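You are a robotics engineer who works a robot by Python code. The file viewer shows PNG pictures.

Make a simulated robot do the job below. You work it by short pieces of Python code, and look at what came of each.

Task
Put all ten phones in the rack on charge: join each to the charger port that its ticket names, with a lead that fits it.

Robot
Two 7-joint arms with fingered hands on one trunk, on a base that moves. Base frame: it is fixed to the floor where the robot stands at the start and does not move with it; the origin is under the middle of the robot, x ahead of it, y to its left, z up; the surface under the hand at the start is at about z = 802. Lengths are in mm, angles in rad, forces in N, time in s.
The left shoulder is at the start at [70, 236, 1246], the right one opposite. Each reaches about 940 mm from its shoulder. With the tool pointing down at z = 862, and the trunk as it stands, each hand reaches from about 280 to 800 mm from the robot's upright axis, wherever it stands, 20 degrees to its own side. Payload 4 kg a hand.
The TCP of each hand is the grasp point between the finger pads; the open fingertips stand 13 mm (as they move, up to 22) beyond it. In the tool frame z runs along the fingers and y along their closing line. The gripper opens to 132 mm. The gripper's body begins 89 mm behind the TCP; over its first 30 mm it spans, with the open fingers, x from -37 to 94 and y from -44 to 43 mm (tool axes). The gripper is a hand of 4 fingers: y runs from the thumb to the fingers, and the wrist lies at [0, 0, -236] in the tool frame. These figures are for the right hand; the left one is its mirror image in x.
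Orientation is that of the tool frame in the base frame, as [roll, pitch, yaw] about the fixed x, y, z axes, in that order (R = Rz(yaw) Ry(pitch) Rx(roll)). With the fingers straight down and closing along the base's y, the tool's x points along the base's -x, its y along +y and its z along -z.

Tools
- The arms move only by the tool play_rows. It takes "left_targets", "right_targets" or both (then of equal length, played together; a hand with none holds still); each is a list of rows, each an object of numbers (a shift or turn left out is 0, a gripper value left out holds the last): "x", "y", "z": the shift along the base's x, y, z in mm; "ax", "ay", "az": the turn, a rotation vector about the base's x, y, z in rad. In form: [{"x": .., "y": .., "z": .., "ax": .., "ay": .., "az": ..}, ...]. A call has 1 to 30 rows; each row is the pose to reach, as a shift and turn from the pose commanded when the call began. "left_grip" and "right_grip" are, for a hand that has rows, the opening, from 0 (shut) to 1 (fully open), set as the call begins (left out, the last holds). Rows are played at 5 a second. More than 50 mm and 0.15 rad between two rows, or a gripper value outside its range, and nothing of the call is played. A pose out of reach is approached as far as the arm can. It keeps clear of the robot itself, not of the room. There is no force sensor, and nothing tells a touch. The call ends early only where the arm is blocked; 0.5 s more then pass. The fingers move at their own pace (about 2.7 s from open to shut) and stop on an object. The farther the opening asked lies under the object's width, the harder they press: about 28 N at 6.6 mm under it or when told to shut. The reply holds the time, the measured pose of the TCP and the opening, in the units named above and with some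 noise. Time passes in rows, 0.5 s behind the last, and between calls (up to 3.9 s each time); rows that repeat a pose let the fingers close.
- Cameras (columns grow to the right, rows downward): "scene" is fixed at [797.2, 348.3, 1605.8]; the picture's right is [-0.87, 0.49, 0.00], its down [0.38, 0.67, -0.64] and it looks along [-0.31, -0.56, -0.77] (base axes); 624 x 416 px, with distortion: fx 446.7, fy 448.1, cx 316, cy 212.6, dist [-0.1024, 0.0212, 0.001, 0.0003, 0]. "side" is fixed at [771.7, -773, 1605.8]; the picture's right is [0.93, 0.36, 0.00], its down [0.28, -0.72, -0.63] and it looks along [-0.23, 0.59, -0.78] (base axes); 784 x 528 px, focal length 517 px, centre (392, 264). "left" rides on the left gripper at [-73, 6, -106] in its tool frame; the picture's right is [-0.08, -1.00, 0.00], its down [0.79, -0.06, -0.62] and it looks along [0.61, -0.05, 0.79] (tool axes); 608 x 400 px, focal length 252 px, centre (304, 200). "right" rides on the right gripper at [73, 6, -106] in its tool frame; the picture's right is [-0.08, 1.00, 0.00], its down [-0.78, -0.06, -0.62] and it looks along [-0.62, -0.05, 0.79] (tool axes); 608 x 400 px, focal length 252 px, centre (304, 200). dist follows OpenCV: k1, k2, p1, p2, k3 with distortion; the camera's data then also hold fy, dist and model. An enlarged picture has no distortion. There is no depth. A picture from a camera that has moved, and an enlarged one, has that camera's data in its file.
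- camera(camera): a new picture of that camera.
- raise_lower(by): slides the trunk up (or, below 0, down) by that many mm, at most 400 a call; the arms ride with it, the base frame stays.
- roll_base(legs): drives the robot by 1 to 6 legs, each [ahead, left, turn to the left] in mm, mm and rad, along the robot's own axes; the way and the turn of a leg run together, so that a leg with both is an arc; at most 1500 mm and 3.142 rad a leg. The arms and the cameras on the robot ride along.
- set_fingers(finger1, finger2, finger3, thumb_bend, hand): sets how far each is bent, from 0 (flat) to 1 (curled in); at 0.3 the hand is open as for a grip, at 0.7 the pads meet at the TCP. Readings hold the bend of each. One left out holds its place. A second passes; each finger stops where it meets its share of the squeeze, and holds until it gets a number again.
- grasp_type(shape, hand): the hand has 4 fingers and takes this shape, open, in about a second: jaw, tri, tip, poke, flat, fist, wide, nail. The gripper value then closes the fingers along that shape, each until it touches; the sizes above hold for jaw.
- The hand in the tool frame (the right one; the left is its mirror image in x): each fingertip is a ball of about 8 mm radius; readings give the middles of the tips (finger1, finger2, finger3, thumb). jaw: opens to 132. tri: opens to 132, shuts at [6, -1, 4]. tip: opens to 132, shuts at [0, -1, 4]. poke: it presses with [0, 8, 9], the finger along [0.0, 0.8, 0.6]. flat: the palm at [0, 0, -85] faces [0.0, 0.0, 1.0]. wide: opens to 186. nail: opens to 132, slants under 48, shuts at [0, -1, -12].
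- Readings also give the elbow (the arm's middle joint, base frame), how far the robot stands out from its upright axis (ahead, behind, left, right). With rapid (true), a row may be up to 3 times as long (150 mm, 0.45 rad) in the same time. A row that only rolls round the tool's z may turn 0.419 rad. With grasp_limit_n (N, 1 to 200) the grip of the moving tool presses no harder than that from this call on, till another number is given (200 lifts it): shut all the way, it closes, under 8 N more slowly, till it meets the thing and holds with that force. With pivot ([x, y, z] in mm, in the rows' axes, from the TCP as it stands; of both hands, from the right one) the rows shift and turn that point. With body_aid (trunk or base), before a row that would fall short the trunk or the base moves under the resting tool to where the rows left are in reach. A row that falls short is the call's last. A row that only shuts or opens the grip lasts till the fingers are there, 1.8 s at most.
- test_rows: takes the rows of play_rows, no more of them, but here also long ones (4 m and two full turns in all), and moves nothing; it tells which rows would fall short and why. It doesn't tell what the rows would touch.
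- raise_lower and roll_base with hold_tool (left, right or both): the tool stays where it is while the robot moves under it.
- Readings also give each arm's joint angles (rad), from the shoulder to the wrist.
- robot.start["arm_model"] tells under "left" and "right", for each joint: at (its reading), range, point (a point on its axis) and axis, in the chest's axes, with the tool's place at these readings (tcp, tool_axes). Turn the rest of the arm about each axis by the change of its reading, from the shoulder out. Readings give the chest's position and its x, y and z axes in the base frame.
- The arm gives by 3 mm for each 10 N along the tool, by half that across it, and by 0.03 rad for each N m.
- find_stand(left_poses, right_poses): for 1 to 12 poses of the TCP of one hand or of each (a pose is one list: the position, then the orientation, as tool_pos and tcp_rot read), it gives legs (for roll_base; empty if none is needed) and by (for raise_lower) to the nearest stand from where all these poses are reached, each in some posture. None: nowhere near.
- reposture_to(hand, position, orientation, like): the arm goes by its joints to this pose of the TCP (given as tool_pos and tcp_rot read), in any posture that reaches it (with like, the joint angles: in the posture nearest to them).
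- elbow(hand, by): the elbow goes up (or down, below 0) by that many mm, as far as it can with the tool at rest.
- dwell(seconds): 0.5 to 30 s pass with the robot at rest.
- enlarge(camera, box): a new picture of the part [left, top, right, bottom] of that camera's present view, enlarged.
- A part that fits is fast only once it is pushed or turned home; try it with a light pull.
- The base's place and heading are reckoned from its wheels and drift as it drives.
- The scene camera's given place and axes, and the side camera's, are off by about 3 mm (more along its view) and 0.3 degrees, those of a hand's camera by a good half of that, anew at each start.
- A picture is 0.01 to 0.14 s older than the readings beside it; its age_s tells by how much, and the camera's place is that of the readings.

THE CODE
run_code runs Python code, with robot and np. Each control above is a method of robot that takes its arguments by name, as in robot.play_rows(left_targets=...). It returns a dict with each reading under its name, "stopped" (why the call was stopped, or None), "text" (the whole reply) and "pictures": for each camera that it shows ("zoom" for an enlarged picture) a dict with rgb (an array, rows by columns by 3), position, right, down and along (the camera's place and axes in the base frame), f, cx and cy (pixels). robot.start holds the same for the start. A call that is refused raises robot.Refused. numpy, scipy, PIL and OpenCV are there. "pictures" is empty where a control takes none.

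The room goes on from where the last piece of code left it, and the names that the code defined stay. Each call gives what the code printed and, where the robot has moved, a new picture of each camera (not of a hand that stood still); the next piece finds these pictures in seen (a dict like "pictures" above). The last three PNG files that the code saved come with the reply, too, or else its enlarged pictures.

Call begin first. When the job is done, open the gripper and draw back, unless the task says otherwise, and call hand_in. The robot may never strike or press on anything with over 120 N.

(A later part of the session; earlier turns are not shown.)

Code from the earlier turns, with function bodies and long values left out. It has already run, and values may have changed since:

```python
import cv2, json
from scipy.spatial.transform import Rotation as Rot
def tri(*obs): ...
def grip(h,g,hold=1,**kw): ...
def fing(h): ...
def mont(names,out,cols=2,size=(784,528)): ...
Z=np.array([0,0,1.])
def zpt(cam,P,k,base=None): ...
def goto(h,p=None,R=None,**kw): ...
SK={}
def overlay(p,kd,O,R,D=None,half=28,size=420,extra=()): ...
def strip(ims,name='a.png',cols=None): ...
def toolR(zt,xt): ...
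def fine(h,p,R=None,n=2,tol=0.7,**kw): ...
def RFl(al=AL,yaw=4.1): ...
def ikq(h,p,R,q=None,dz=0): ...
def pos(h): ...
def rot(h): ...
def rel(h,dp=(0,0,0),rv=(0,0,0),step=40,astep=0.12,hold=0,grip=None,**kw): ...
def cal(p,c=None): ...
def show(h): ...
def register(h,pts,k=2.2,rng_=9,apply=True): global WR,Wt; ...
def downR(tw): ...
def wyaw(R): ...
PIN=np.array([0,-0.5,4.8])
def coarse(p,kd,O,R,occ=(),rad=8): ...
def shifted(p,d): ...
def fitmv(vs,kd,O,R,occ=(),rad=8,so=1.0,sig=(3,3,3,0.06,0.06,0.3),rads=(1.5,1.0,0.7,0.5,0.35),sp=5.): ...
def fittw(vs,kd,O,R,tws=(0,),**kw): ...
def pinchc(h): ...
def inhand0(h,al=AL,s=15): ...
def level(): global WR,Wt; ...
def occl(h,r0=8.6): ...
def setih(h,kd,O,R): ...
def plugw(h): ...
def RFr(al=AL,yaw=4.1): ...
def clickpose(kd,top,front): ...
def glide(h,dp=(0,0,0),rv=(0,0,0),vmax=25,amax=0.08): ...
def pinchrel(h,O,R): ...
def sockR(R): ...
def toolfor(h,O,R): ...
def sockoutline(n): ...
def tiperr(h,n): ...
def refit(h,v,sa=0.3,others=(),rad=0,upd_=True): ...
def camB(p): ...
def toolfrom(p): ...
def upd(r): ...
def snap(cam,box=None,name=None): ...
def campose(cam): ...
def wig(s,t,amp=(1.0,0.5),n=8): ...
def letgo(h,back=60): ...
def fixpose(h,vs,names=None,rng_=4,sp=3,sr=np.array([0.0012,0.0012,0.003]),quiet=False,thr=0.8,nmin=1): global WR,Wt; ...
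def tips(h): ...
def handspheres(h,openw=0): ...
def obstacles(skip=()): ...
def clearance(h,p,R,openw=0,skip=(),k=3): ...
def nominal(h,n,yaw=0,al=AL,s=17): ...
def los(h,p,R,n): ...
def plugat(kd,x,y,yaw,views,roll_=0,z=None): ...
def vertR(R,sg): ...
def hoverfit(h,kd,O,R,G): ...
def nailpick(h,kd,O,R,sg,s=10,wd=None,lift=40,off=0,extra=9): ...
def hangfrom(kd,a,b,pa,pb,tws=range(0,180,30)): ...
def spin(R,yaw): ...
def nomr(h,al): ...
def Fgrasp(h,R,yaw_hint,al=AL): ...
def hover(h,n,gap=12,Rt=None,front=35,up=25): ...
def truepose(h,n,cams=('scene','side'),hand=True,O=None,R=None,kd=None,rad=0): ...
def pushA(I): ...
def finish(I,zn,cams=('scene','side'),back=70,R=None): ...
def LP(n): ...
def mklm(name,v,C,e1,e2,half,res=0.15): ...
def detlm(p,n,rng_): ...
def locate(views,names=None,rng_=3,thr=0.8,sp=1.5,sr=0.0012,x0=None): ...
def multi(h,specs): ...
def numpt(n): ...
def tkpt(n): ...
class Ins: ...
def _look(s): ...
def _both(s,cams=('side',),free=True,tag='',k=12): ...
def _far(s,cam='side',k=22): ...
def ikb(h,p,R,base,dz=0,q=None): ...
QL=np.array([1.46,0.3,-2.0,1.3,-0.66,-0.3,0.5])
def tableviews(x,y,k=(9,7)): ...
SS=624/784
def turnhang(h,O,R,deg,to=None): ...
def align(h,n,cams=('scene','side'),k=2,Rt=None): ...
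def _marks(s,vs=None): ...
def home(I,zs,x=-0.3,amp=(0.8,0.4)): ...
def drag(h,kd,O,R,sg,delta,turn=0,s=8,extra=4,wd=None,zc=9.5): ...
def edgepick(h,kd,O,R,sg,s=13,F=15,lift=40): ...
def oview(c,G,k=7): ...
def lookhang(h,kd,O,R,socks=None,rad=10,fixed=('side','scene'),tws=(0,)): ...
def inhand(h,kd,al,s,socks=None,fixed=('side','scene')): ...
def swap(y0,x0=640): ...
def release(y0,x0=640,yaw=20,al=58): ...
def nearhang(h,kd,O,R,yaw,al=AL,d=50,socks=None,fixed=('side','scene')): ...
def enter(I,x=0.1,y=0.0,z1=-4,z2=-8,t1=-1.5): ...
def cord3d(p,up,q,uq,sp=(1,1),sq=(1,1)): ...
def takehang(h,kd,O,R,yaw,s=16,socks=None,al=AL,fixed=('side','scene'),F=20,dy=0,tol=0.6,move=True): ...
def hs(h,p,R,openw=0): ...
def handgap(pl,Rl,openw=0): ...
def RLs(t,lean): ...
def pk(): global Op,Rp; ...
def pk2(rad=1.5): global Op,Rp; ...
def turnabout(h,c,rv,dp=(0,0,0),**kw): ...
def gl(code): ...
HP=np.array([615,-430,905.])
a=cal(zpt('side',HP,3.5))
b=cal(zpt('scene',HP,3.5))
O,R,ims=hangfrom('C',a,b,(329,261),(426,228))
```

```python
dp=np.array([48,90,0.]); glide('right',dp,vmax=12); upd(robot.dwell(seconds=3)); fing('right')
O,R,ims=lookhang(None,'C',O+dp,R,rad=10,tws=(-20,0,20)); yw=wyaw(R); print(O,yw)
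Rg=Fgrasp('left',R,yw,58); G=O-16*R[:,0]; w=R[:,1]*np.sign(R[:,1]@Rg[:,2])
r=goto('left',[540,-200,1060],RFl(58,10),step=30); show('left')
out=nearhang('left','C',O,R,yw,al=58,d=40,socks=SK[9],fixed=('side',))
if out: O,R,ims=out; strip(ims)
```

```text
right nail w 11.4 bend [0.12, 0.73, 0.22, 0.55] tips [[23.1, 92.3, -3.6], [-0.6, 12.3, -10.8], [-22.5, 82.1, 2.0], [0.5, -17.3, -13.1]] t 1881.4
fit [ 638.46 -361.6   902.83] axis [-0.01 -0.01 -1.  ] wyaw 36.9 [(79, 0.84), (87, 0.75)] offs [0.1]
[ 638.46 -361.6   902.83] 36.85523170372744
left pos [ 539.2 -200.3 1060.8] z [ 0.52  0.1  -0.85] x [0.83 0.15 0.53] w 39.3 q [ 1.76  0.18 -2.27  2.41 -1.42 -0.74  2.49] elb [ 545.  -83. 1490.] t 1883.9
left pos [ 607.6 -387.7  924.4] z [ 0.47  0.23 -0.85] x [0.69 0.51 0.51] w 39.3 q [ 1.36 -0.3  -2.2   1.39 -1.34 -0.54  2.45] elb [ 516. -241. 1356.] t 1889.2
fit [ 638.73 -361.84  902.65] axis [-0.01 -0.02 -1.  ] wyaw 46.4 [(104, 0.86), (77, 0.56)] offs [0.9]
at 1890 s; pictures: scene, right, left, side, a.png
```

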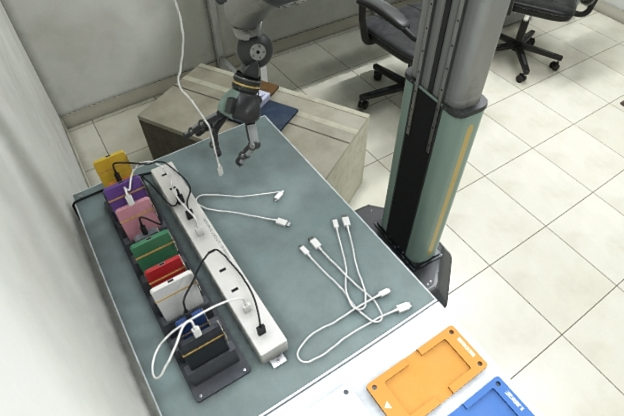

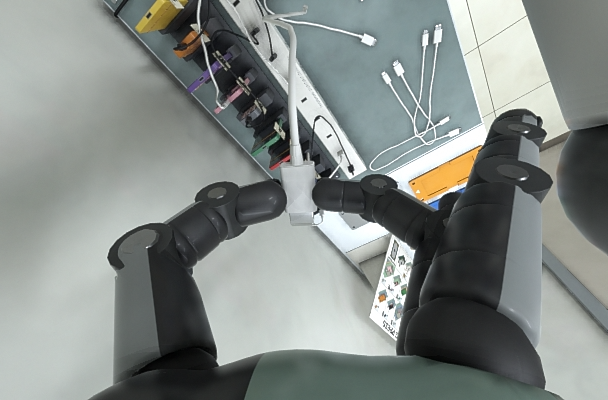

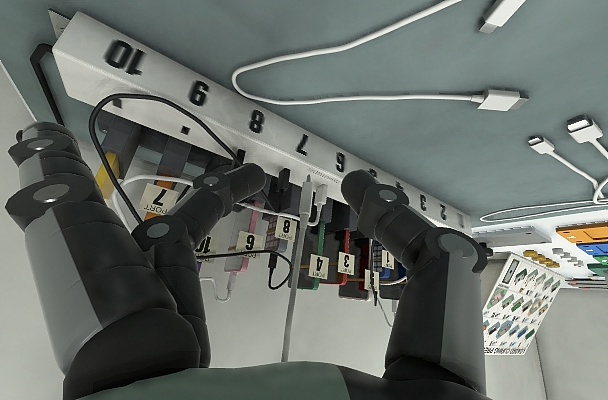

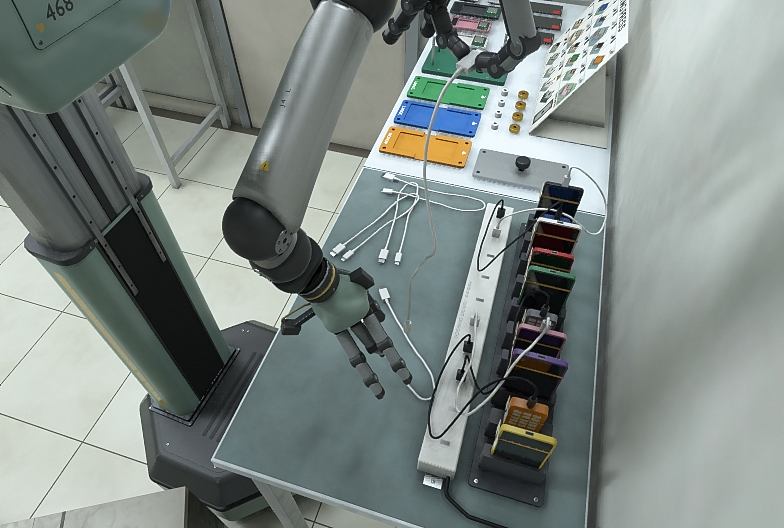

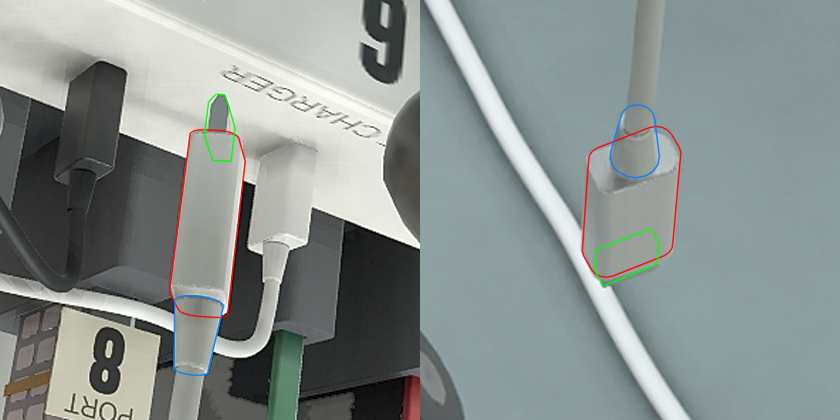

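```python
R=downR(38); 
ok=takehang('left','C',O,R,38,s=16,socks=SK[9],al=58,fixed=('side','scene'),dy=0.6); print(ok); fing('right')
```

```text
fit [ 639.96 -360.17  901.35] axis [ 0.01  0.   -1.  ] wyaw 46.9 [(99, 0.79), (61, 0.15), (88, 0.58)] offs [5.0, 1.7]
 pinch error 0 [-2.53 -2.83 -0.4 ]
fit [ 639.38 -360.54  901.76] axis [ 0.01  0.   -1.  ] wyaw 46.8 [(99, 0.88), (66, 0.12), (88, 0.58)] offs [1.4, 0.9]
 pinch error 0 [ 0.23  0.54 -0.66]
left tip w 10.7 bend [0.02, 0.67, 0.02, 0.67] tips [[-23.2, 101.3, -10.5], [-0.8, 13.6, 4.7], [23.0, 101.7, -12.3], [0.5, -15.0, 4.4]] t 1895.8
fit [ 639.65 -360.36  902.43] axis [-0.06  0.07 -1.  ] wyaw 50.4 [(94, 0.88), (40, 0.25), (76, 0.62)] offs [0.2, 0.8]
 pinch error 1 [ 0.96  0.46 -2.01]
fit [ 642.52 -361.    902.52] axis [-0.05  0.07 -1.  ] wyaw 42.3 [(95, 0.82), (41, 0.2), (78, 0.58)] offs [0.8, 0.2]
 pinch error 1 [-0.08 -1.49 -2.22]
fit [ 646.17 -359.38  901.57] axis [-0.01  0.11 -0.99] wyaw 45.3 [(94, 0.69), (37, 0.22), (81, 0.44)] offs [0.2, 0.9]
 pinch error 1 [-1.22 -2.24 -2.23]
fit [ 647.58 -362.18  902.38] axis [-0.    0.09 -1.  ] wyaw 58.7 [(91, 0.71), (39, 0.23), (71, 0.25)] offs [1.6, 2.3]
 pinch error 1 [ 1.63  1.17 -2.5 ]
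fit [ 648.24 -361.5   900.25] axis [ 0.    0.05 -1.  ] wyaw 59.4 [(98, 0.45), (44, 0.2), (64, 0.2)] offs [1.0, 0.6]
 pinch error 1 [-2.04 -1.26  0.07]
fit [ 646.93 -360.87  898.09] axis [-0.02  0.02 -1.  ] wyaw 59.1 [(90, 0.33), (49, 0.31), (59, 0.15)] offs [1.8, 3.6]
 pinch error 1 [-3.32 -1.62  1.62]
fit [ 647.18 -360.26  898.45] axis [-0.02  0.02 -1.  ] wyaw 69.6 [(100, 0.57), (46, 0.3), (64, 0.25)] offs [0.2, 1.4]
 pinch error 1 [ 0.64 -0.56 -0.54]
left tip w 0.0 bend [0.1, 0.7, 0.15, 0.7] tips [[-23.4, 94.3, -5.0], [-0.1, 7.3, 5.4], [23.4, 89.4, -3.0], [-0.2, -7.3, 3.9]] t 1929.2
fit [ 648.58 -356.99  897.09] axis [ 0.06  0.01 -1.  ] wyaw 39.2 [(53, 0.3), (23, 0.39), (62, 0.39)] offs [2.4, 3.8]
 pinch at [-16.86  -2.39   2.16] in tool [-6.05 -3.63 20.55] [-0.48 -0.05  0.88] [0.03 1.   0.07]
 hand moved [-0. -0. -0.]
left fingers w 96.7 bend [0.01, 0.71, 0.02, 0.7] tips [[-23.5, 102.9, -12.3], [0.9, 5.7, 5.4], [23.2, 101.7, -13.0], [0.0, -5.4, 2.9]] t 1936.6
fit [ 648.17 -358.66  896.23] axis [ 0.04  0.02 -1.  ] wyaw 35.4 [(53, 0.19), (11, 0.27), (49, 0.29)] offs [0.1, 3.5]
 pinch at [-17.71  -1.14   0.79] in tool [-7.64 -2.57 20.7 ] [-0.49 -0.07  0.87] [-0.04  1.    0.06]
True
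right nail w 11.4 bend [0.12, 0.73, 0.22, 0.55] tips [[23.1, 92.3, -3.6], [-0.6, 12.3, -10.8], [-22.5, 82.1, 2.0], [0.5, -17.3, -13.1]] t 1936.6
at 1937 s; pictures: scene, left, side, a.png
```

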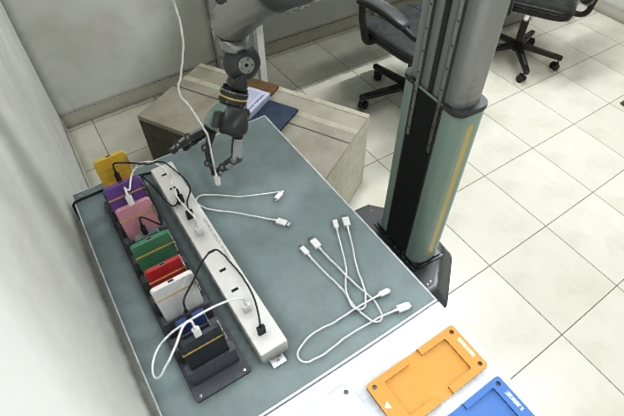

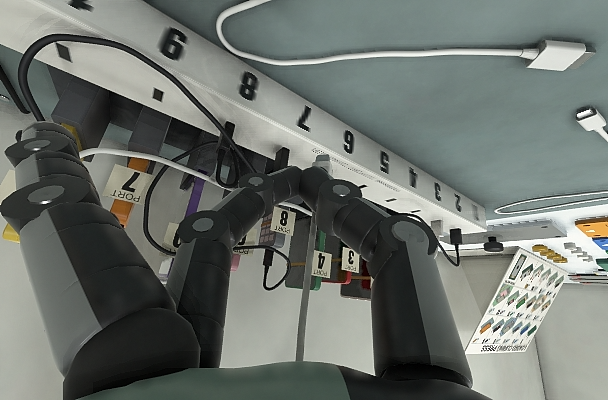

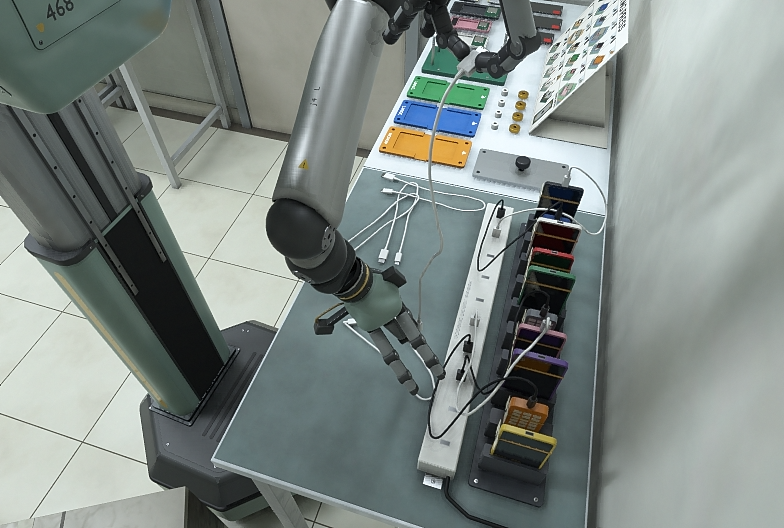

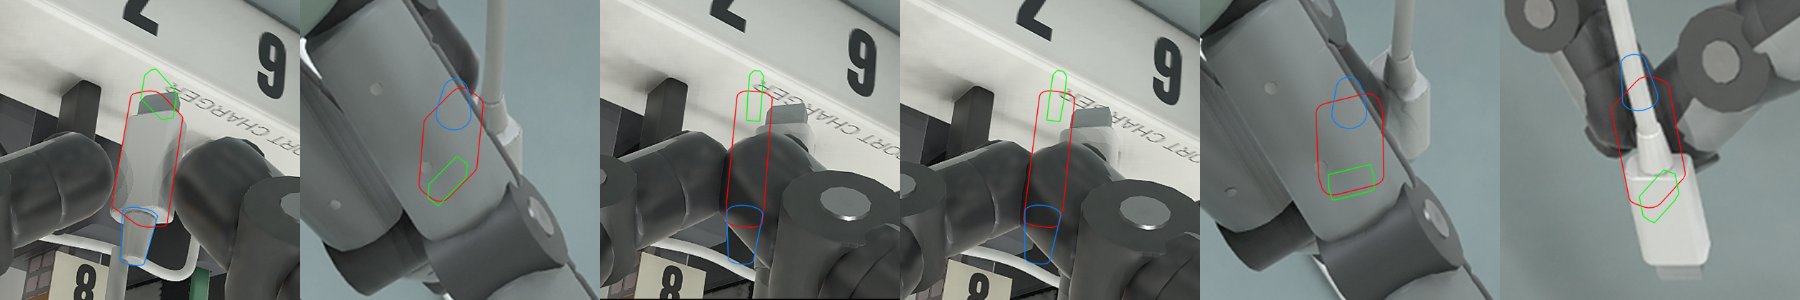

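```python
upd(robot.grasp_type(shape='tip',hand='left')); grip('left',0.3,hold=3,grasp_limit_n=200)
hz=rot('left')[:,2]*[1,1,0]; hz/=np.linalg.norm(hz)
rel('left',-hz*45,step=10); goto('left',[540,-250,1000],RFl(58,0),step=25); upd(robot.dwell(seconds=3)); fing('right')
HP=np.array([640,-360,912.]); a=cal(zpt('side',HP,7)); b=cal(zpt('scene',HP,7)); mont([a,b,snap('right',[244,130,364,250])],'a.png',cols=3)
```

```text
right nail w 11.4 bend [0.12, 0.73, 0.22, 0.55] tips [[23.1, 92.3, -3.6], [-0.6, 12.3, -10.8], [-22.5, 82.1, 2.0], [0.5, -17.3, -13.1]] t 1947.2
at 1947 s; pictures: scene, left, side
```

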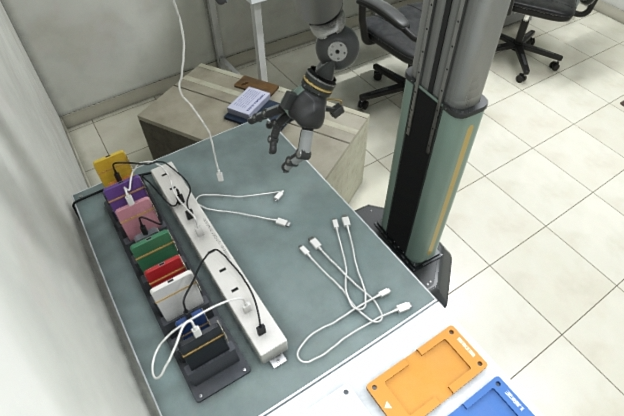

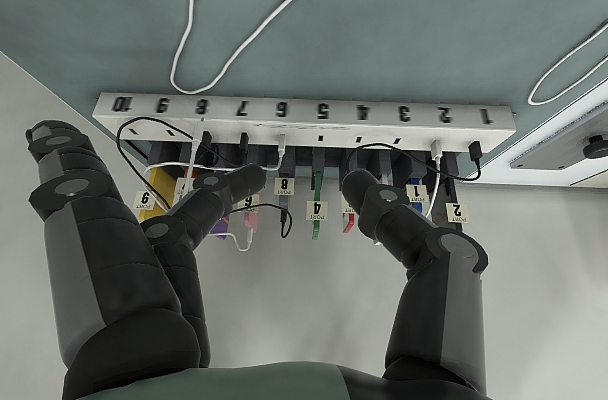

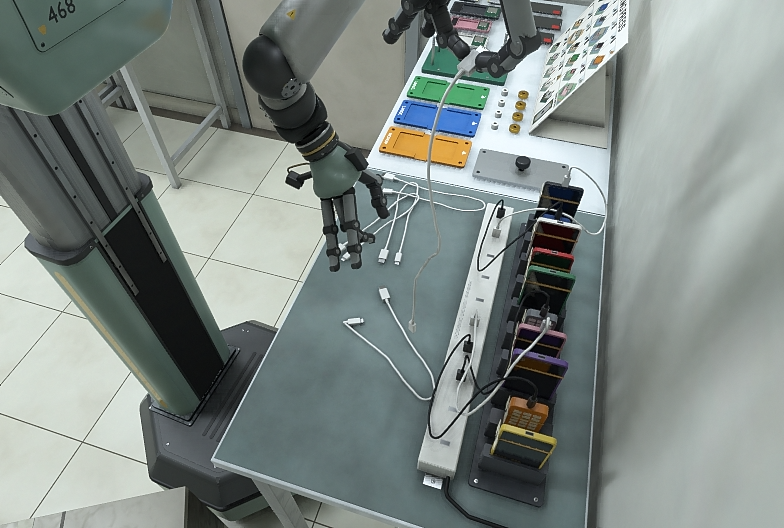

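```python
O,R,ims=lookhang(None,'C',np.array([641,-359,901.]),downR(0),rad=10,tws=range(0,180,20)); print(O,wyaw(R))
strip(ims+[cv2.resize(snap('right',[244,130,364,250])['rgb'],ims[0].shape[1::-1])])
```

```text
fit [ 643.6  -352.4   895.07] axis [ 0.    0.03 -1.  ] wyaw -29.7 [(64, 0.62), (93, 0.85)] offs [0.7]
[ 643.6  -352.4   895.07] -29.711143021998552
at 1947 s; pictures: a.png
```

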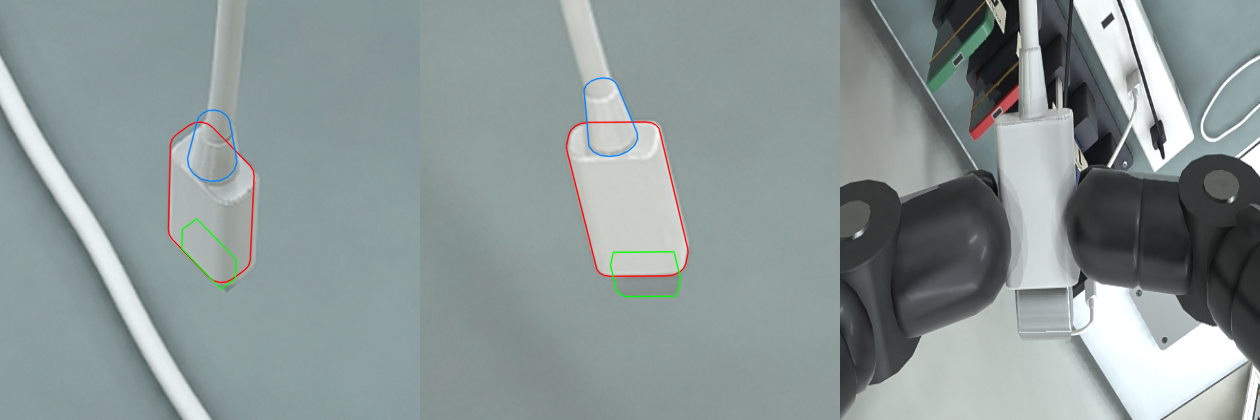

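```python
out=nearhang('left','C',O,R,-30,al=58,d=30,socks=SK[9],fixed=('side','scene'))
if out: O,R,ims=out; strip(ims)
```

```text
left pos [ 616.2 -337.2  915.7] z [ 0.42 -0.31 -0.85] x [ 0.73 -0.44  0.52] w 40.3 q [ 1.35  0.42 -2.18  1.84 -0.39 -0.69  0.53] elb [ 519.    4. 1350.] t 1950.6
fixpose [0. 0. 0.] [0. 0. 0.] 0 [] NOT APPLIED
fit [ 643.12 -353.32  894.5 ] axis [-0.01  0.04 -1.  ] wyaw -23.9 [(102, 0.88), (61, 0.62), (95, 0.8)] offs [0.7, 0.6]
at 1952 s; pictures: scene, left, side, a.png
```

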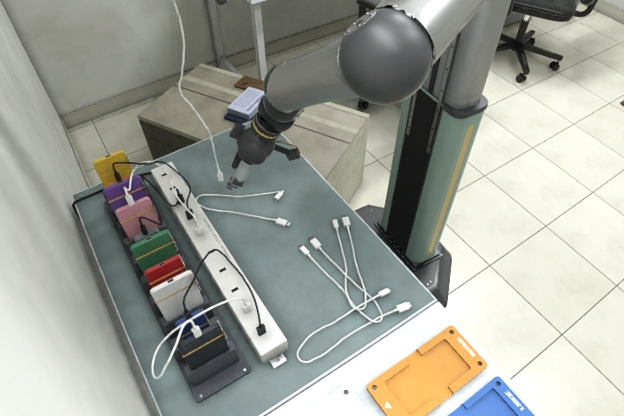

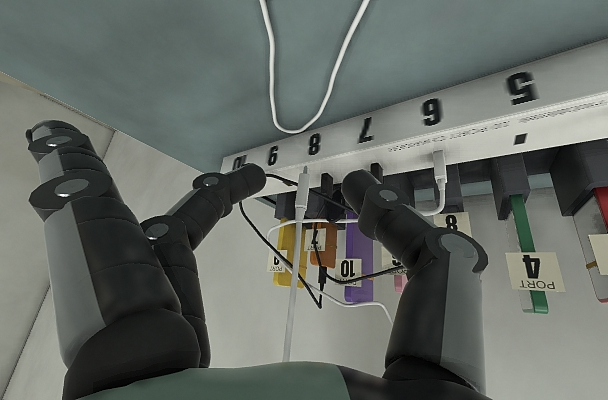

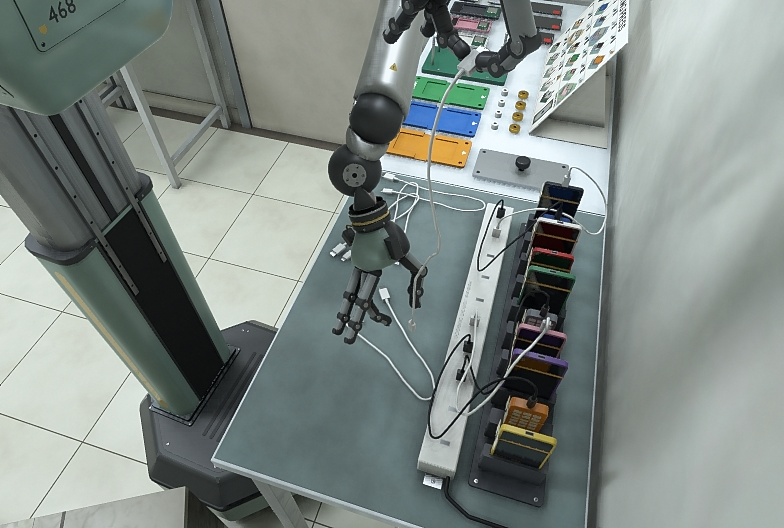

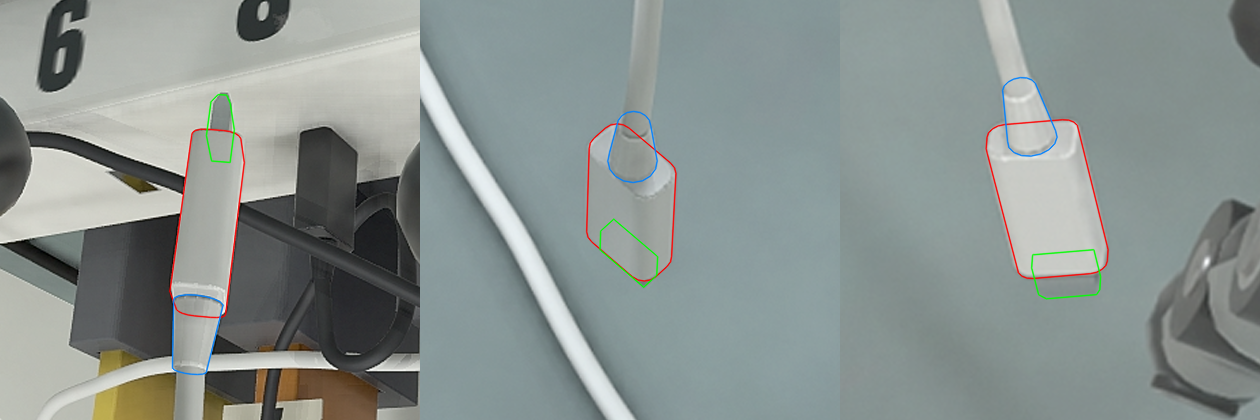

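```python
R=Rot.from_rotvec(Z*np.radians(-3)).as_matrix()@R
ok=takehang('left','C',O,R,-27,s=16,socks=SK[5],al=58,fixed=('side',),dy=0.6); print(ok); fing('right')
```

```text
fit [ 645.31 -351.14  896.62] axis [-0.02  0.02 -1.  ] wyaw -29.1 [(98, 0.27), (62, 0.15)] offs [2.2]
 pinch error 0 [ 0.86 -1.48  3.68]
fit [ 646.5  -349.67  892.28] axis [ 0.    0.01 -1.  ] wyaw -29.3 [(96, 0.35), (65, 0.15)] offs [5.4]
 pinch error 0 [-3.44  0.93  1.76]
fit [ 644.78 -348.94  888.67] axis [-0.02 -0.   -1.  ] wyaw -30.9 [(96, 0.3), (67, 0.13)] offs [6.9]
 pinch error 0 [-5.18  1.98  1.05]
fit [ 643.97 -347.96  887.73] axis [-0.02 -0.01 -1.  ] wyaw -33.1 [(100, 0.34), (69, 0.17)] offs [6.4]
 pinch error 0 [-1.56  1.33  0.04]
left tip w 8.6 bend [0.03, 0.67, 0.01, 0.67] tips [[-23.2, 100.1, -10.2], [0.1, 13.4, 5.1], [23.0, 102.8, -12.5], [-0.4, -15.4, 3.4]] t 1960.0
fit [ 643.86 -347.82  886.83] axis [-0.03 -0.   -1.  ] wyaw -34.2 [(99, 0.34), (53, 0.21)] offs [0.1]
 pinch error 1 [-2.53  1.36 -0.05]
fit [ 643.47 -347.56  885.94] axis [-0.02 -0.   -1.  ] wyaw -33.6 [(99, 0.33), (54, 0.19)] offs [0.7]
 pinch error 1 [-1.4   0.43  0.1 ]
left tip w 0.2 bend [0.16, 0.71, 0.17, 0.7] tips [[-23.1, 89.0, -1.3], [0.0, 6.8, 5.6], [23.0, 88.0, -1.1], [0.2, -6.0, 3.5]] t 1962.8
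fit [ 640.11 -346.85  889.42] axis [-0.05  0.08 -0.99] wyaw -27.0 [(62, 0.31), (17, 0.12)] offs [1.0]
 pinch at [-14.3    3.49  -1.62] in tool [-11.13  -0.1   14.56] [-0.58 -0.1   0.81] [-0.02  0.99  0.11]
 hand moved [-0.1  0.   0. ]
left fingers w 96.2 bend [0.02, 0.71, 0.02, 0.7] tips [[-22.7, 102.4, -11.9], [0.0, 6.8, 5.6], [23.1, 102.3, -12.9], [0.8, -7.0, 2.9]] t 1966.0
fit [ 641.64 -349.54  889.42] axis [ 0.02 -0.02 -1.  ] wyaw -26.1 [(58, 0.28), (24, 0.25)] offs [1.0]
 pinch at [-14.01   2.51  -2.46] in tool [-8.91  1.49 15.99] [-0.48 -0.04  0.87] [0.03 1.   0.07]
True
right nail w 0.0 bend [0.12, 0.76, 0.22, 0.88] tips [[23.0, 91.6, -3.2], [0.1, 4.4, -10.7], [-22.8, 82.2, 1.3], [-0.2, -9.4, -12.0]] t 1966.0
at 1966 s; pictures: scene, right, left, side, a.png
```

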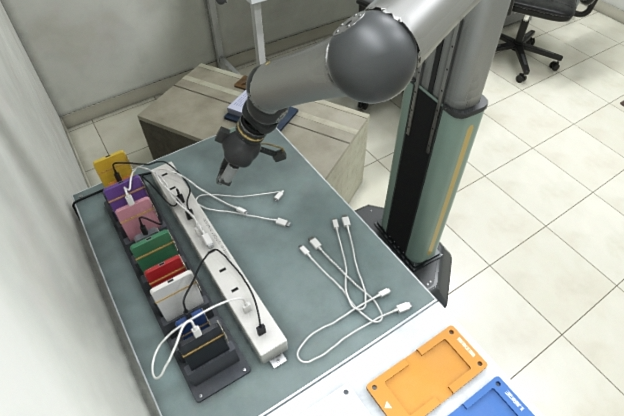

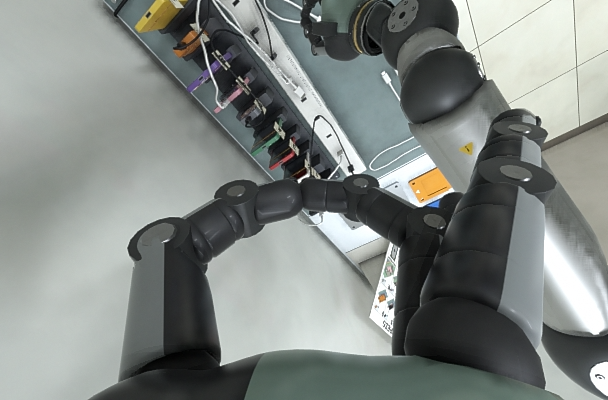

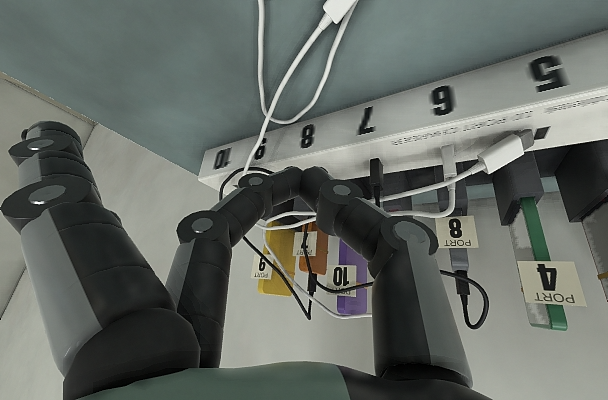

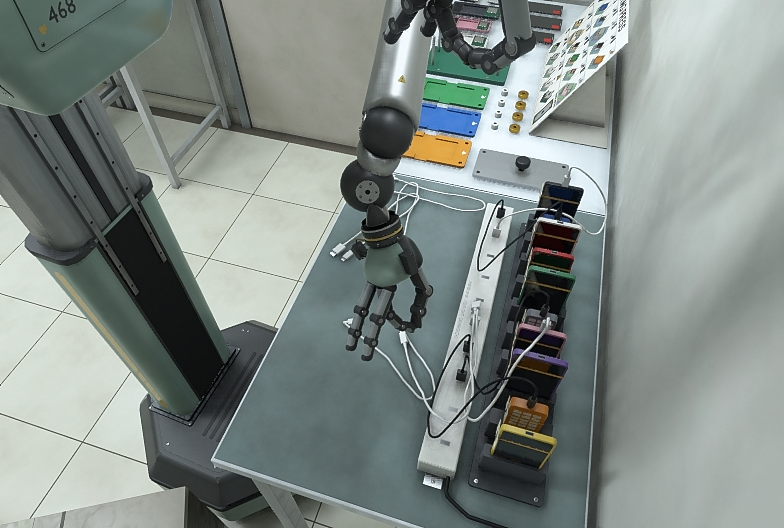

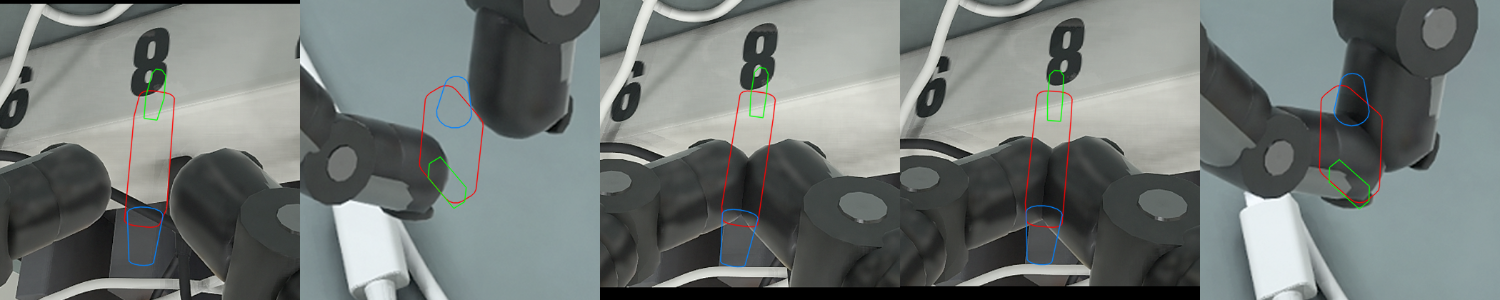

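```python
upd(robot.grasp_type(shape='tip',hand='left')); grip('left',0.3,hold=3,grasp_limit_n=200)
goto('left',[570,-280,1000],step=20); goto('left',[520,-20,1100],RFl(58,-25),step=30)
upd(robot.grasp_type(shape='tip',hand='right')); grip('right',0.3,hold=3,grasp_limit_n=200)
goto('right',[700,-300,1090],toolR(-Z,np.array([0.07,-1,0])),step=30); show('right')
P=np.array([700,-370,860.])
mont([zpt('side',P,3.2),zpt('scene',P,3.2),snap('right'),zpt('right',P,2)],'a.png')
```

```text
right pos [ 699.7 -299.1 1089.8] z [-0.  0. -1.] x [ 0.07 -1.   -0.  ] w 40.4 q [ 1.87 -0.12 -2.23  1.27 -0.97  0.48 -0.2 ] elb [ 532. -518. 1523.] t 1980.3
at 1980 s; pictures: scene, right, left, side, a.png
```

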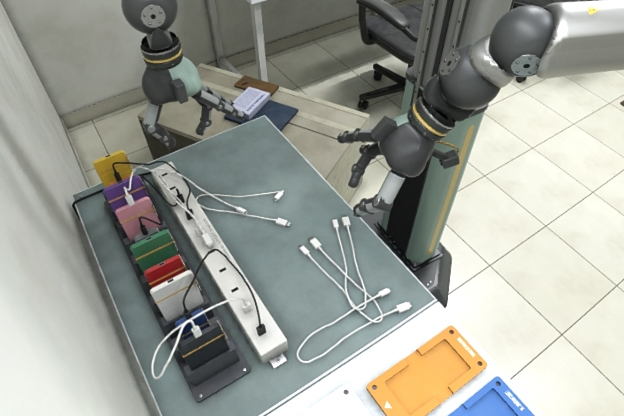

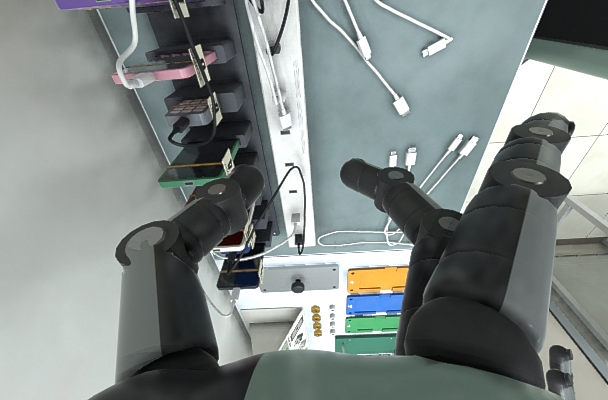

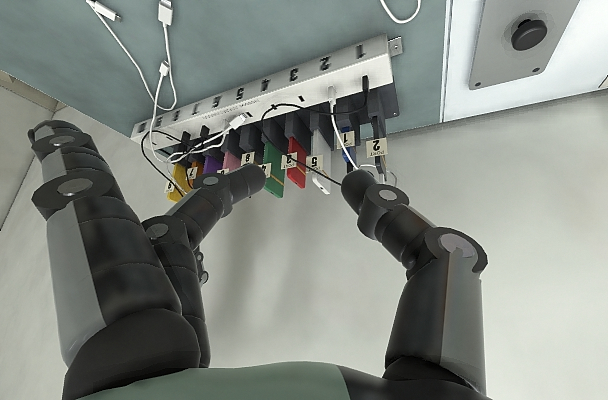

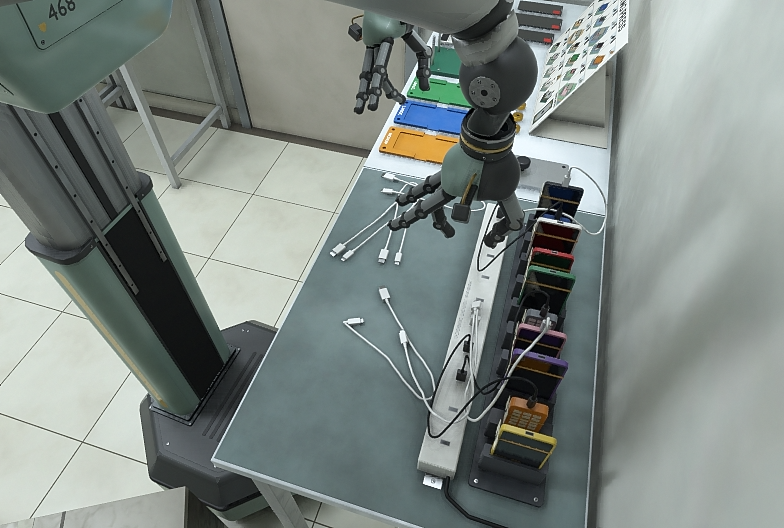

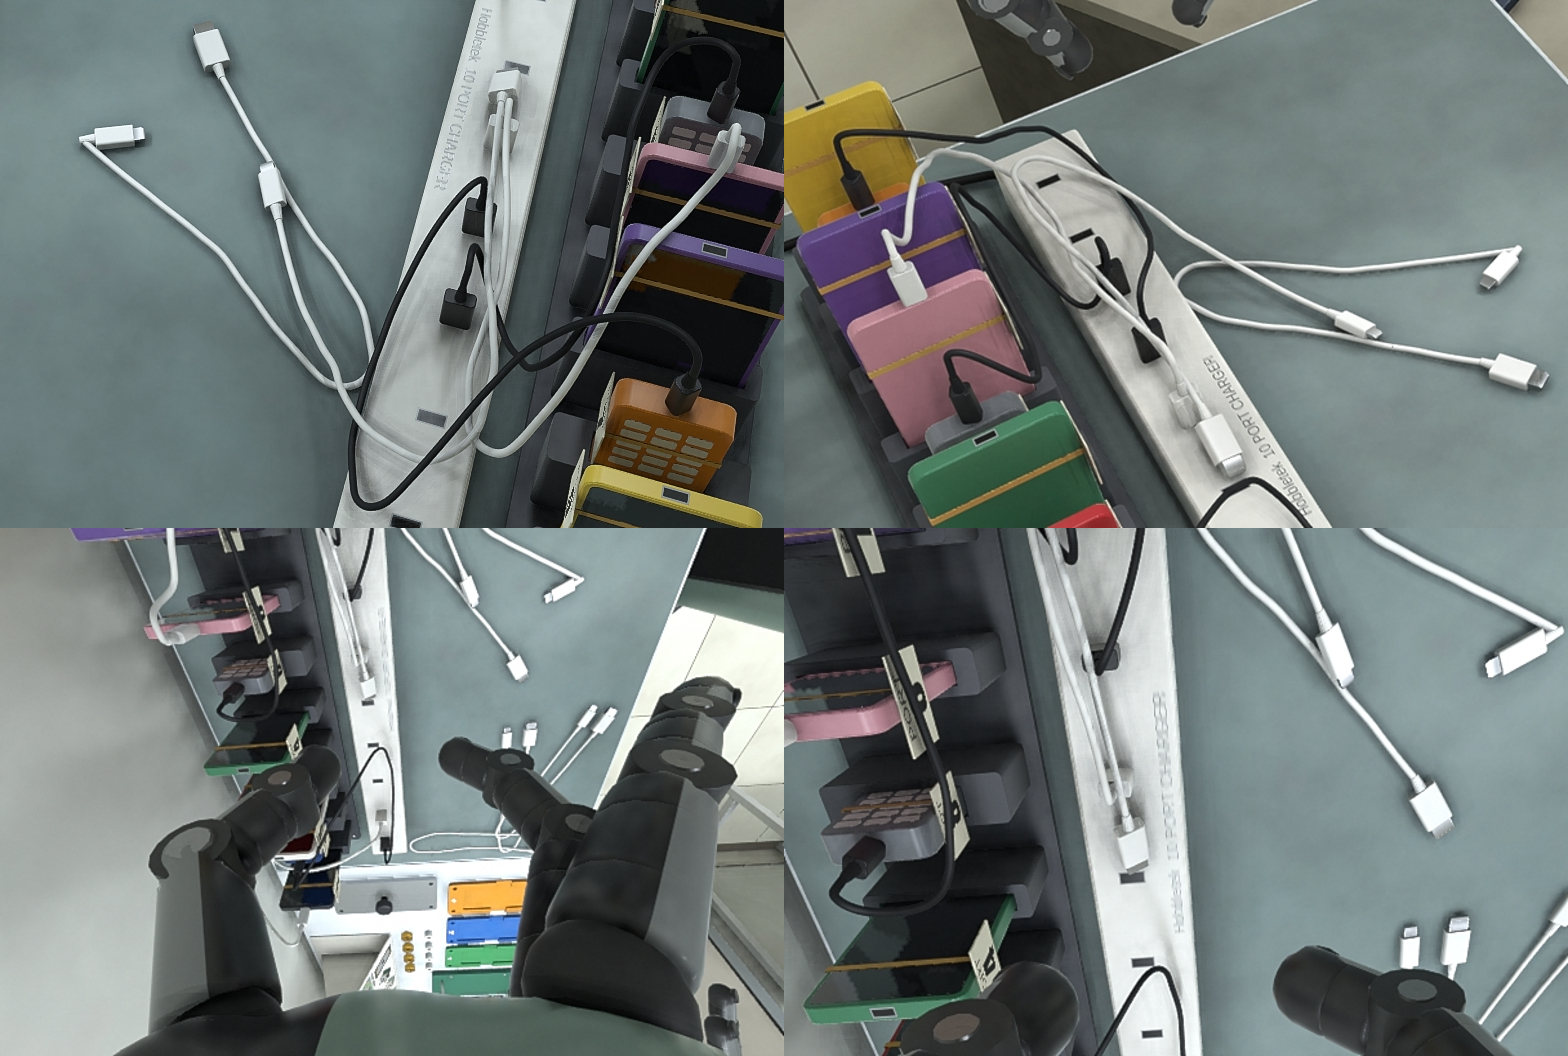

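```python
P=np.array([727,-250,875.])
a=cal(zpt('side',P,9)); b=cal(zpt('scene',P,9)); w=multi('right',[(P,7),(SK[4],5),(SK['green'],4)]); fixpose('right',w[1:],rng_=6); c=cal(w[0]); d=cal(zpt('left',P,8))
mont([a,b,c,d],'a.png')
```

```text
fixpose [ 1.08  0.29 -0.43] [-0.2 -0.3  1.3] 0.13 [3, 4, 5, 'green']
at 1980 s; pictures: a.png
```

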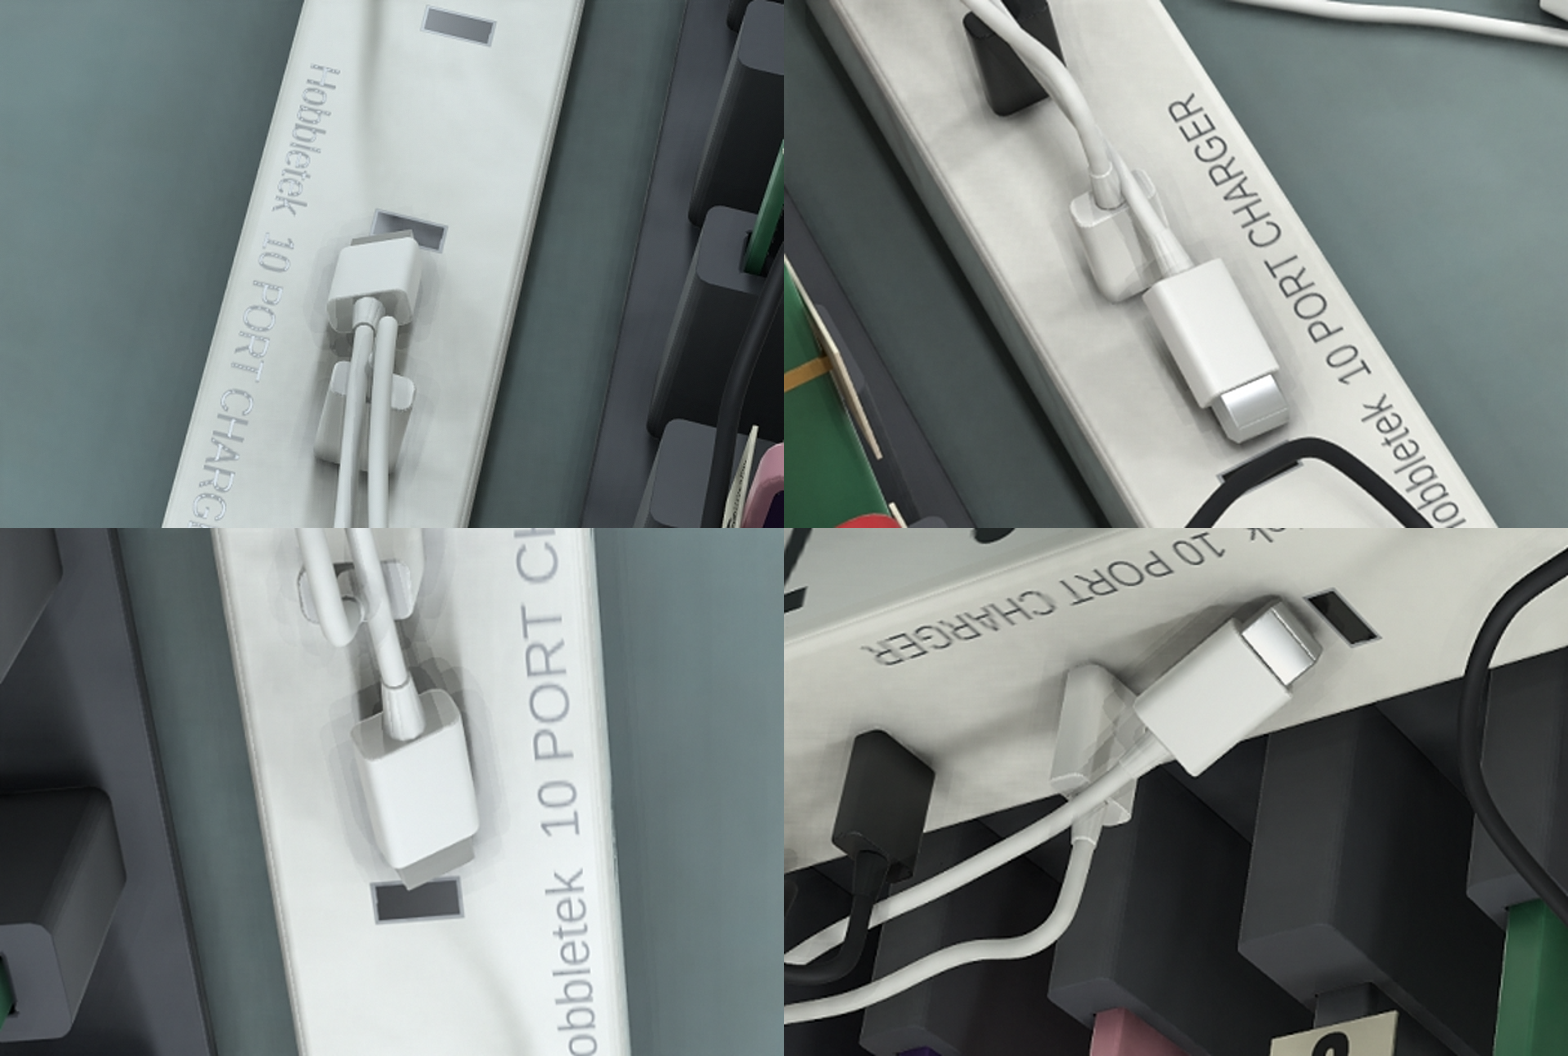

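```python
Pf,e=tri((a,378,250),(b,(1238-784)*SS,385*SS)); Pn,e2=tri((a,365,325),(b,(1160-784)*SS,235*SS)); print(Pf,e,Pn,e2)
ax=(Pf-Pn)/np.linalg.norm(Pf-Pn); print(ax)
res=[]
for rl in (-50,-30,30,50):
    wv=np.cross(Z,ax); wv/=np.linalg.norm(wv); Ri=Rot.from_rotvec(ax*np.radians(rl)).as_matrix()@np.c_[ax,wv,np.cross(ax,wv)]
    O2,R2,q,_=fitmv([a,b,c],'A',Pf,Ri,rad=4,so=0.1,sp=3,sig=(3,3,3,0.2,0.2,0.3)); print(rl,O2,R2[:,0],R2[:,1],q); res.append((np.mean([x[1] for x in q]),O2,R2))
_,O,R=max(res,key=lambda x:x[0]); strip([overlay(x,'A',O,R,size=400) for x in (a,b,c,d)])
```

```text
[ 724.52 -232.    852.04] [0.77, 0.77] [ 727.07 -260.53  867.02] [0.05, 0.05]
[-0.08  0.88 -0.46]
-50 [ 723.38 -232.2   852.36] [-0.08  0.87 -0.49] [-0.57 -0.44 -0.69] [(81, 0.56), (133, 0.58), (111, 0.56)]
-30 [ 724.74 -233.03  850.96] [-0.07  0.87 -0.49] [-0.9  -0.27 -0.35] [(83, 0.73), (140, 0.91), (114, 0.87)]
30 [ 724.73 -232.66  851.47] [-0.07  0.88 -0.47] [-0.99 -0.    0.14] [(87, 0.51), (140, 0.8), (114, 0.66)]
50 [ 724.64 -233.74  850.64] [-0.07  0.88 -0.47] [-0.86  0.19  0.48] [(83, 0.3), (138, 0.84), (114, 0.25)]
at 1980 s; pictures: a.png
```

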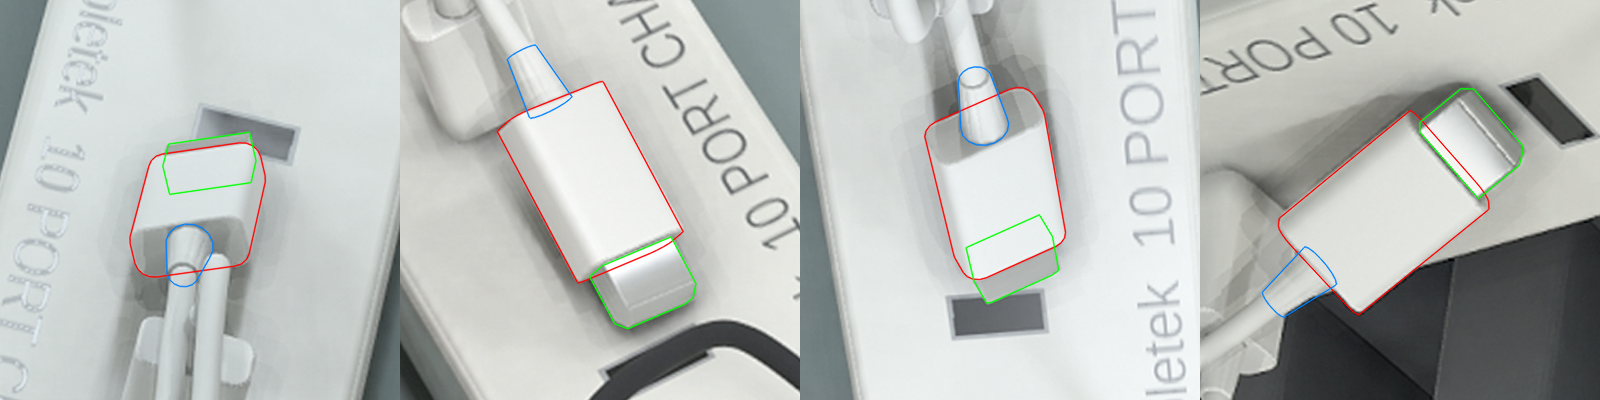

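```python
cx=np.array([0.94,0.224,0.259]); cx-=R[:,0]*(cx@R[:,0]); cx/=np.linalg.norm(cx)
zt=-Z+cx*cx[2]; zt/=np.linalg.norm(zt); Rg=np.c_[np.cross(-cx,zt),-cx,zt]
G=O-15*R[:,0]; print(G,Rg.round(2),clearance('right',G-Rg@PIN,Rg,21,k=5),ikq('right',G-Rg@PIN,Rg)[1:])
grip('right',22/132,hold=5,grasp_limit_n=200)
goto('right',G-90*zt-Rg@PIN,Rg,step=20); fine('right',G-30*zt-Rg@PIN,Rg,step=10); show('right')
def lk(O,R,rad=2):
    w=multi('right',[(G,4),(SK[4],4),(SK[9],4)]); fixpose('right',w[1:]+w[:1],rng_=5); vs=[cal(w[0]),cal(zpt('side',G,9)),cal(zpt('scene',G,9))]
    O,R,q,_=fitmv(vs,'A',O,R,occ=occl('right'),rad=rad,so=0.1,sp=2,sig=(2,2,1,0.06,0.06,0.06)); print(O,R[:,0],R[:,1],q,'pinch',pinchrel('right',O,R))
    return O,R,[overlay(x,'A',O,R,size=400) for x in vs]
O,R,ims=lk(O,R); strip(ims)
```

```text
[ 725.78 -246.07  858.31] [[ 0.23 -0.94  0.25]
 [-0.97 -0.22  0.06]
 [ 0.   -0.26 -0.97]] [(-0.4, 'f2', 'charger'), (11.5, 'thumb', 'charger'), (19.0, 'f2', '6_plug'), (20.2, 'thumb', '6_plug'), (23.7, 'thumb', '6_sr')] (np.float64(0.0), 0.25, array([ 472., -496., 1237.]))
right pos [ 715.9 -246.9  892. ] z [ 0.25  0.06 -0.97] x [ 0.23 -0.97 -0.  ] w 22.5 q [ 1.3  -0.22 -2.12  0.89 -0.88 -0.13 -0.6 ] elb [ 521. -482. 1342.] t 1987.3
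fixpose [-0.12 -0.68 -0.25] [-0.3 -0.   0.6] 0.07 [3, 4, 5] 
[ 724.74 -233.22  851.03] [-0.07  0.87 -0.48] [-0.9  -0.27 -0.35] [(104, 0.85), (86, 0.79), (126, 0.9)] pinch [-29.36  -2.45  26.81]
at 1987 s; pictures: scene, right, side, a.png
```

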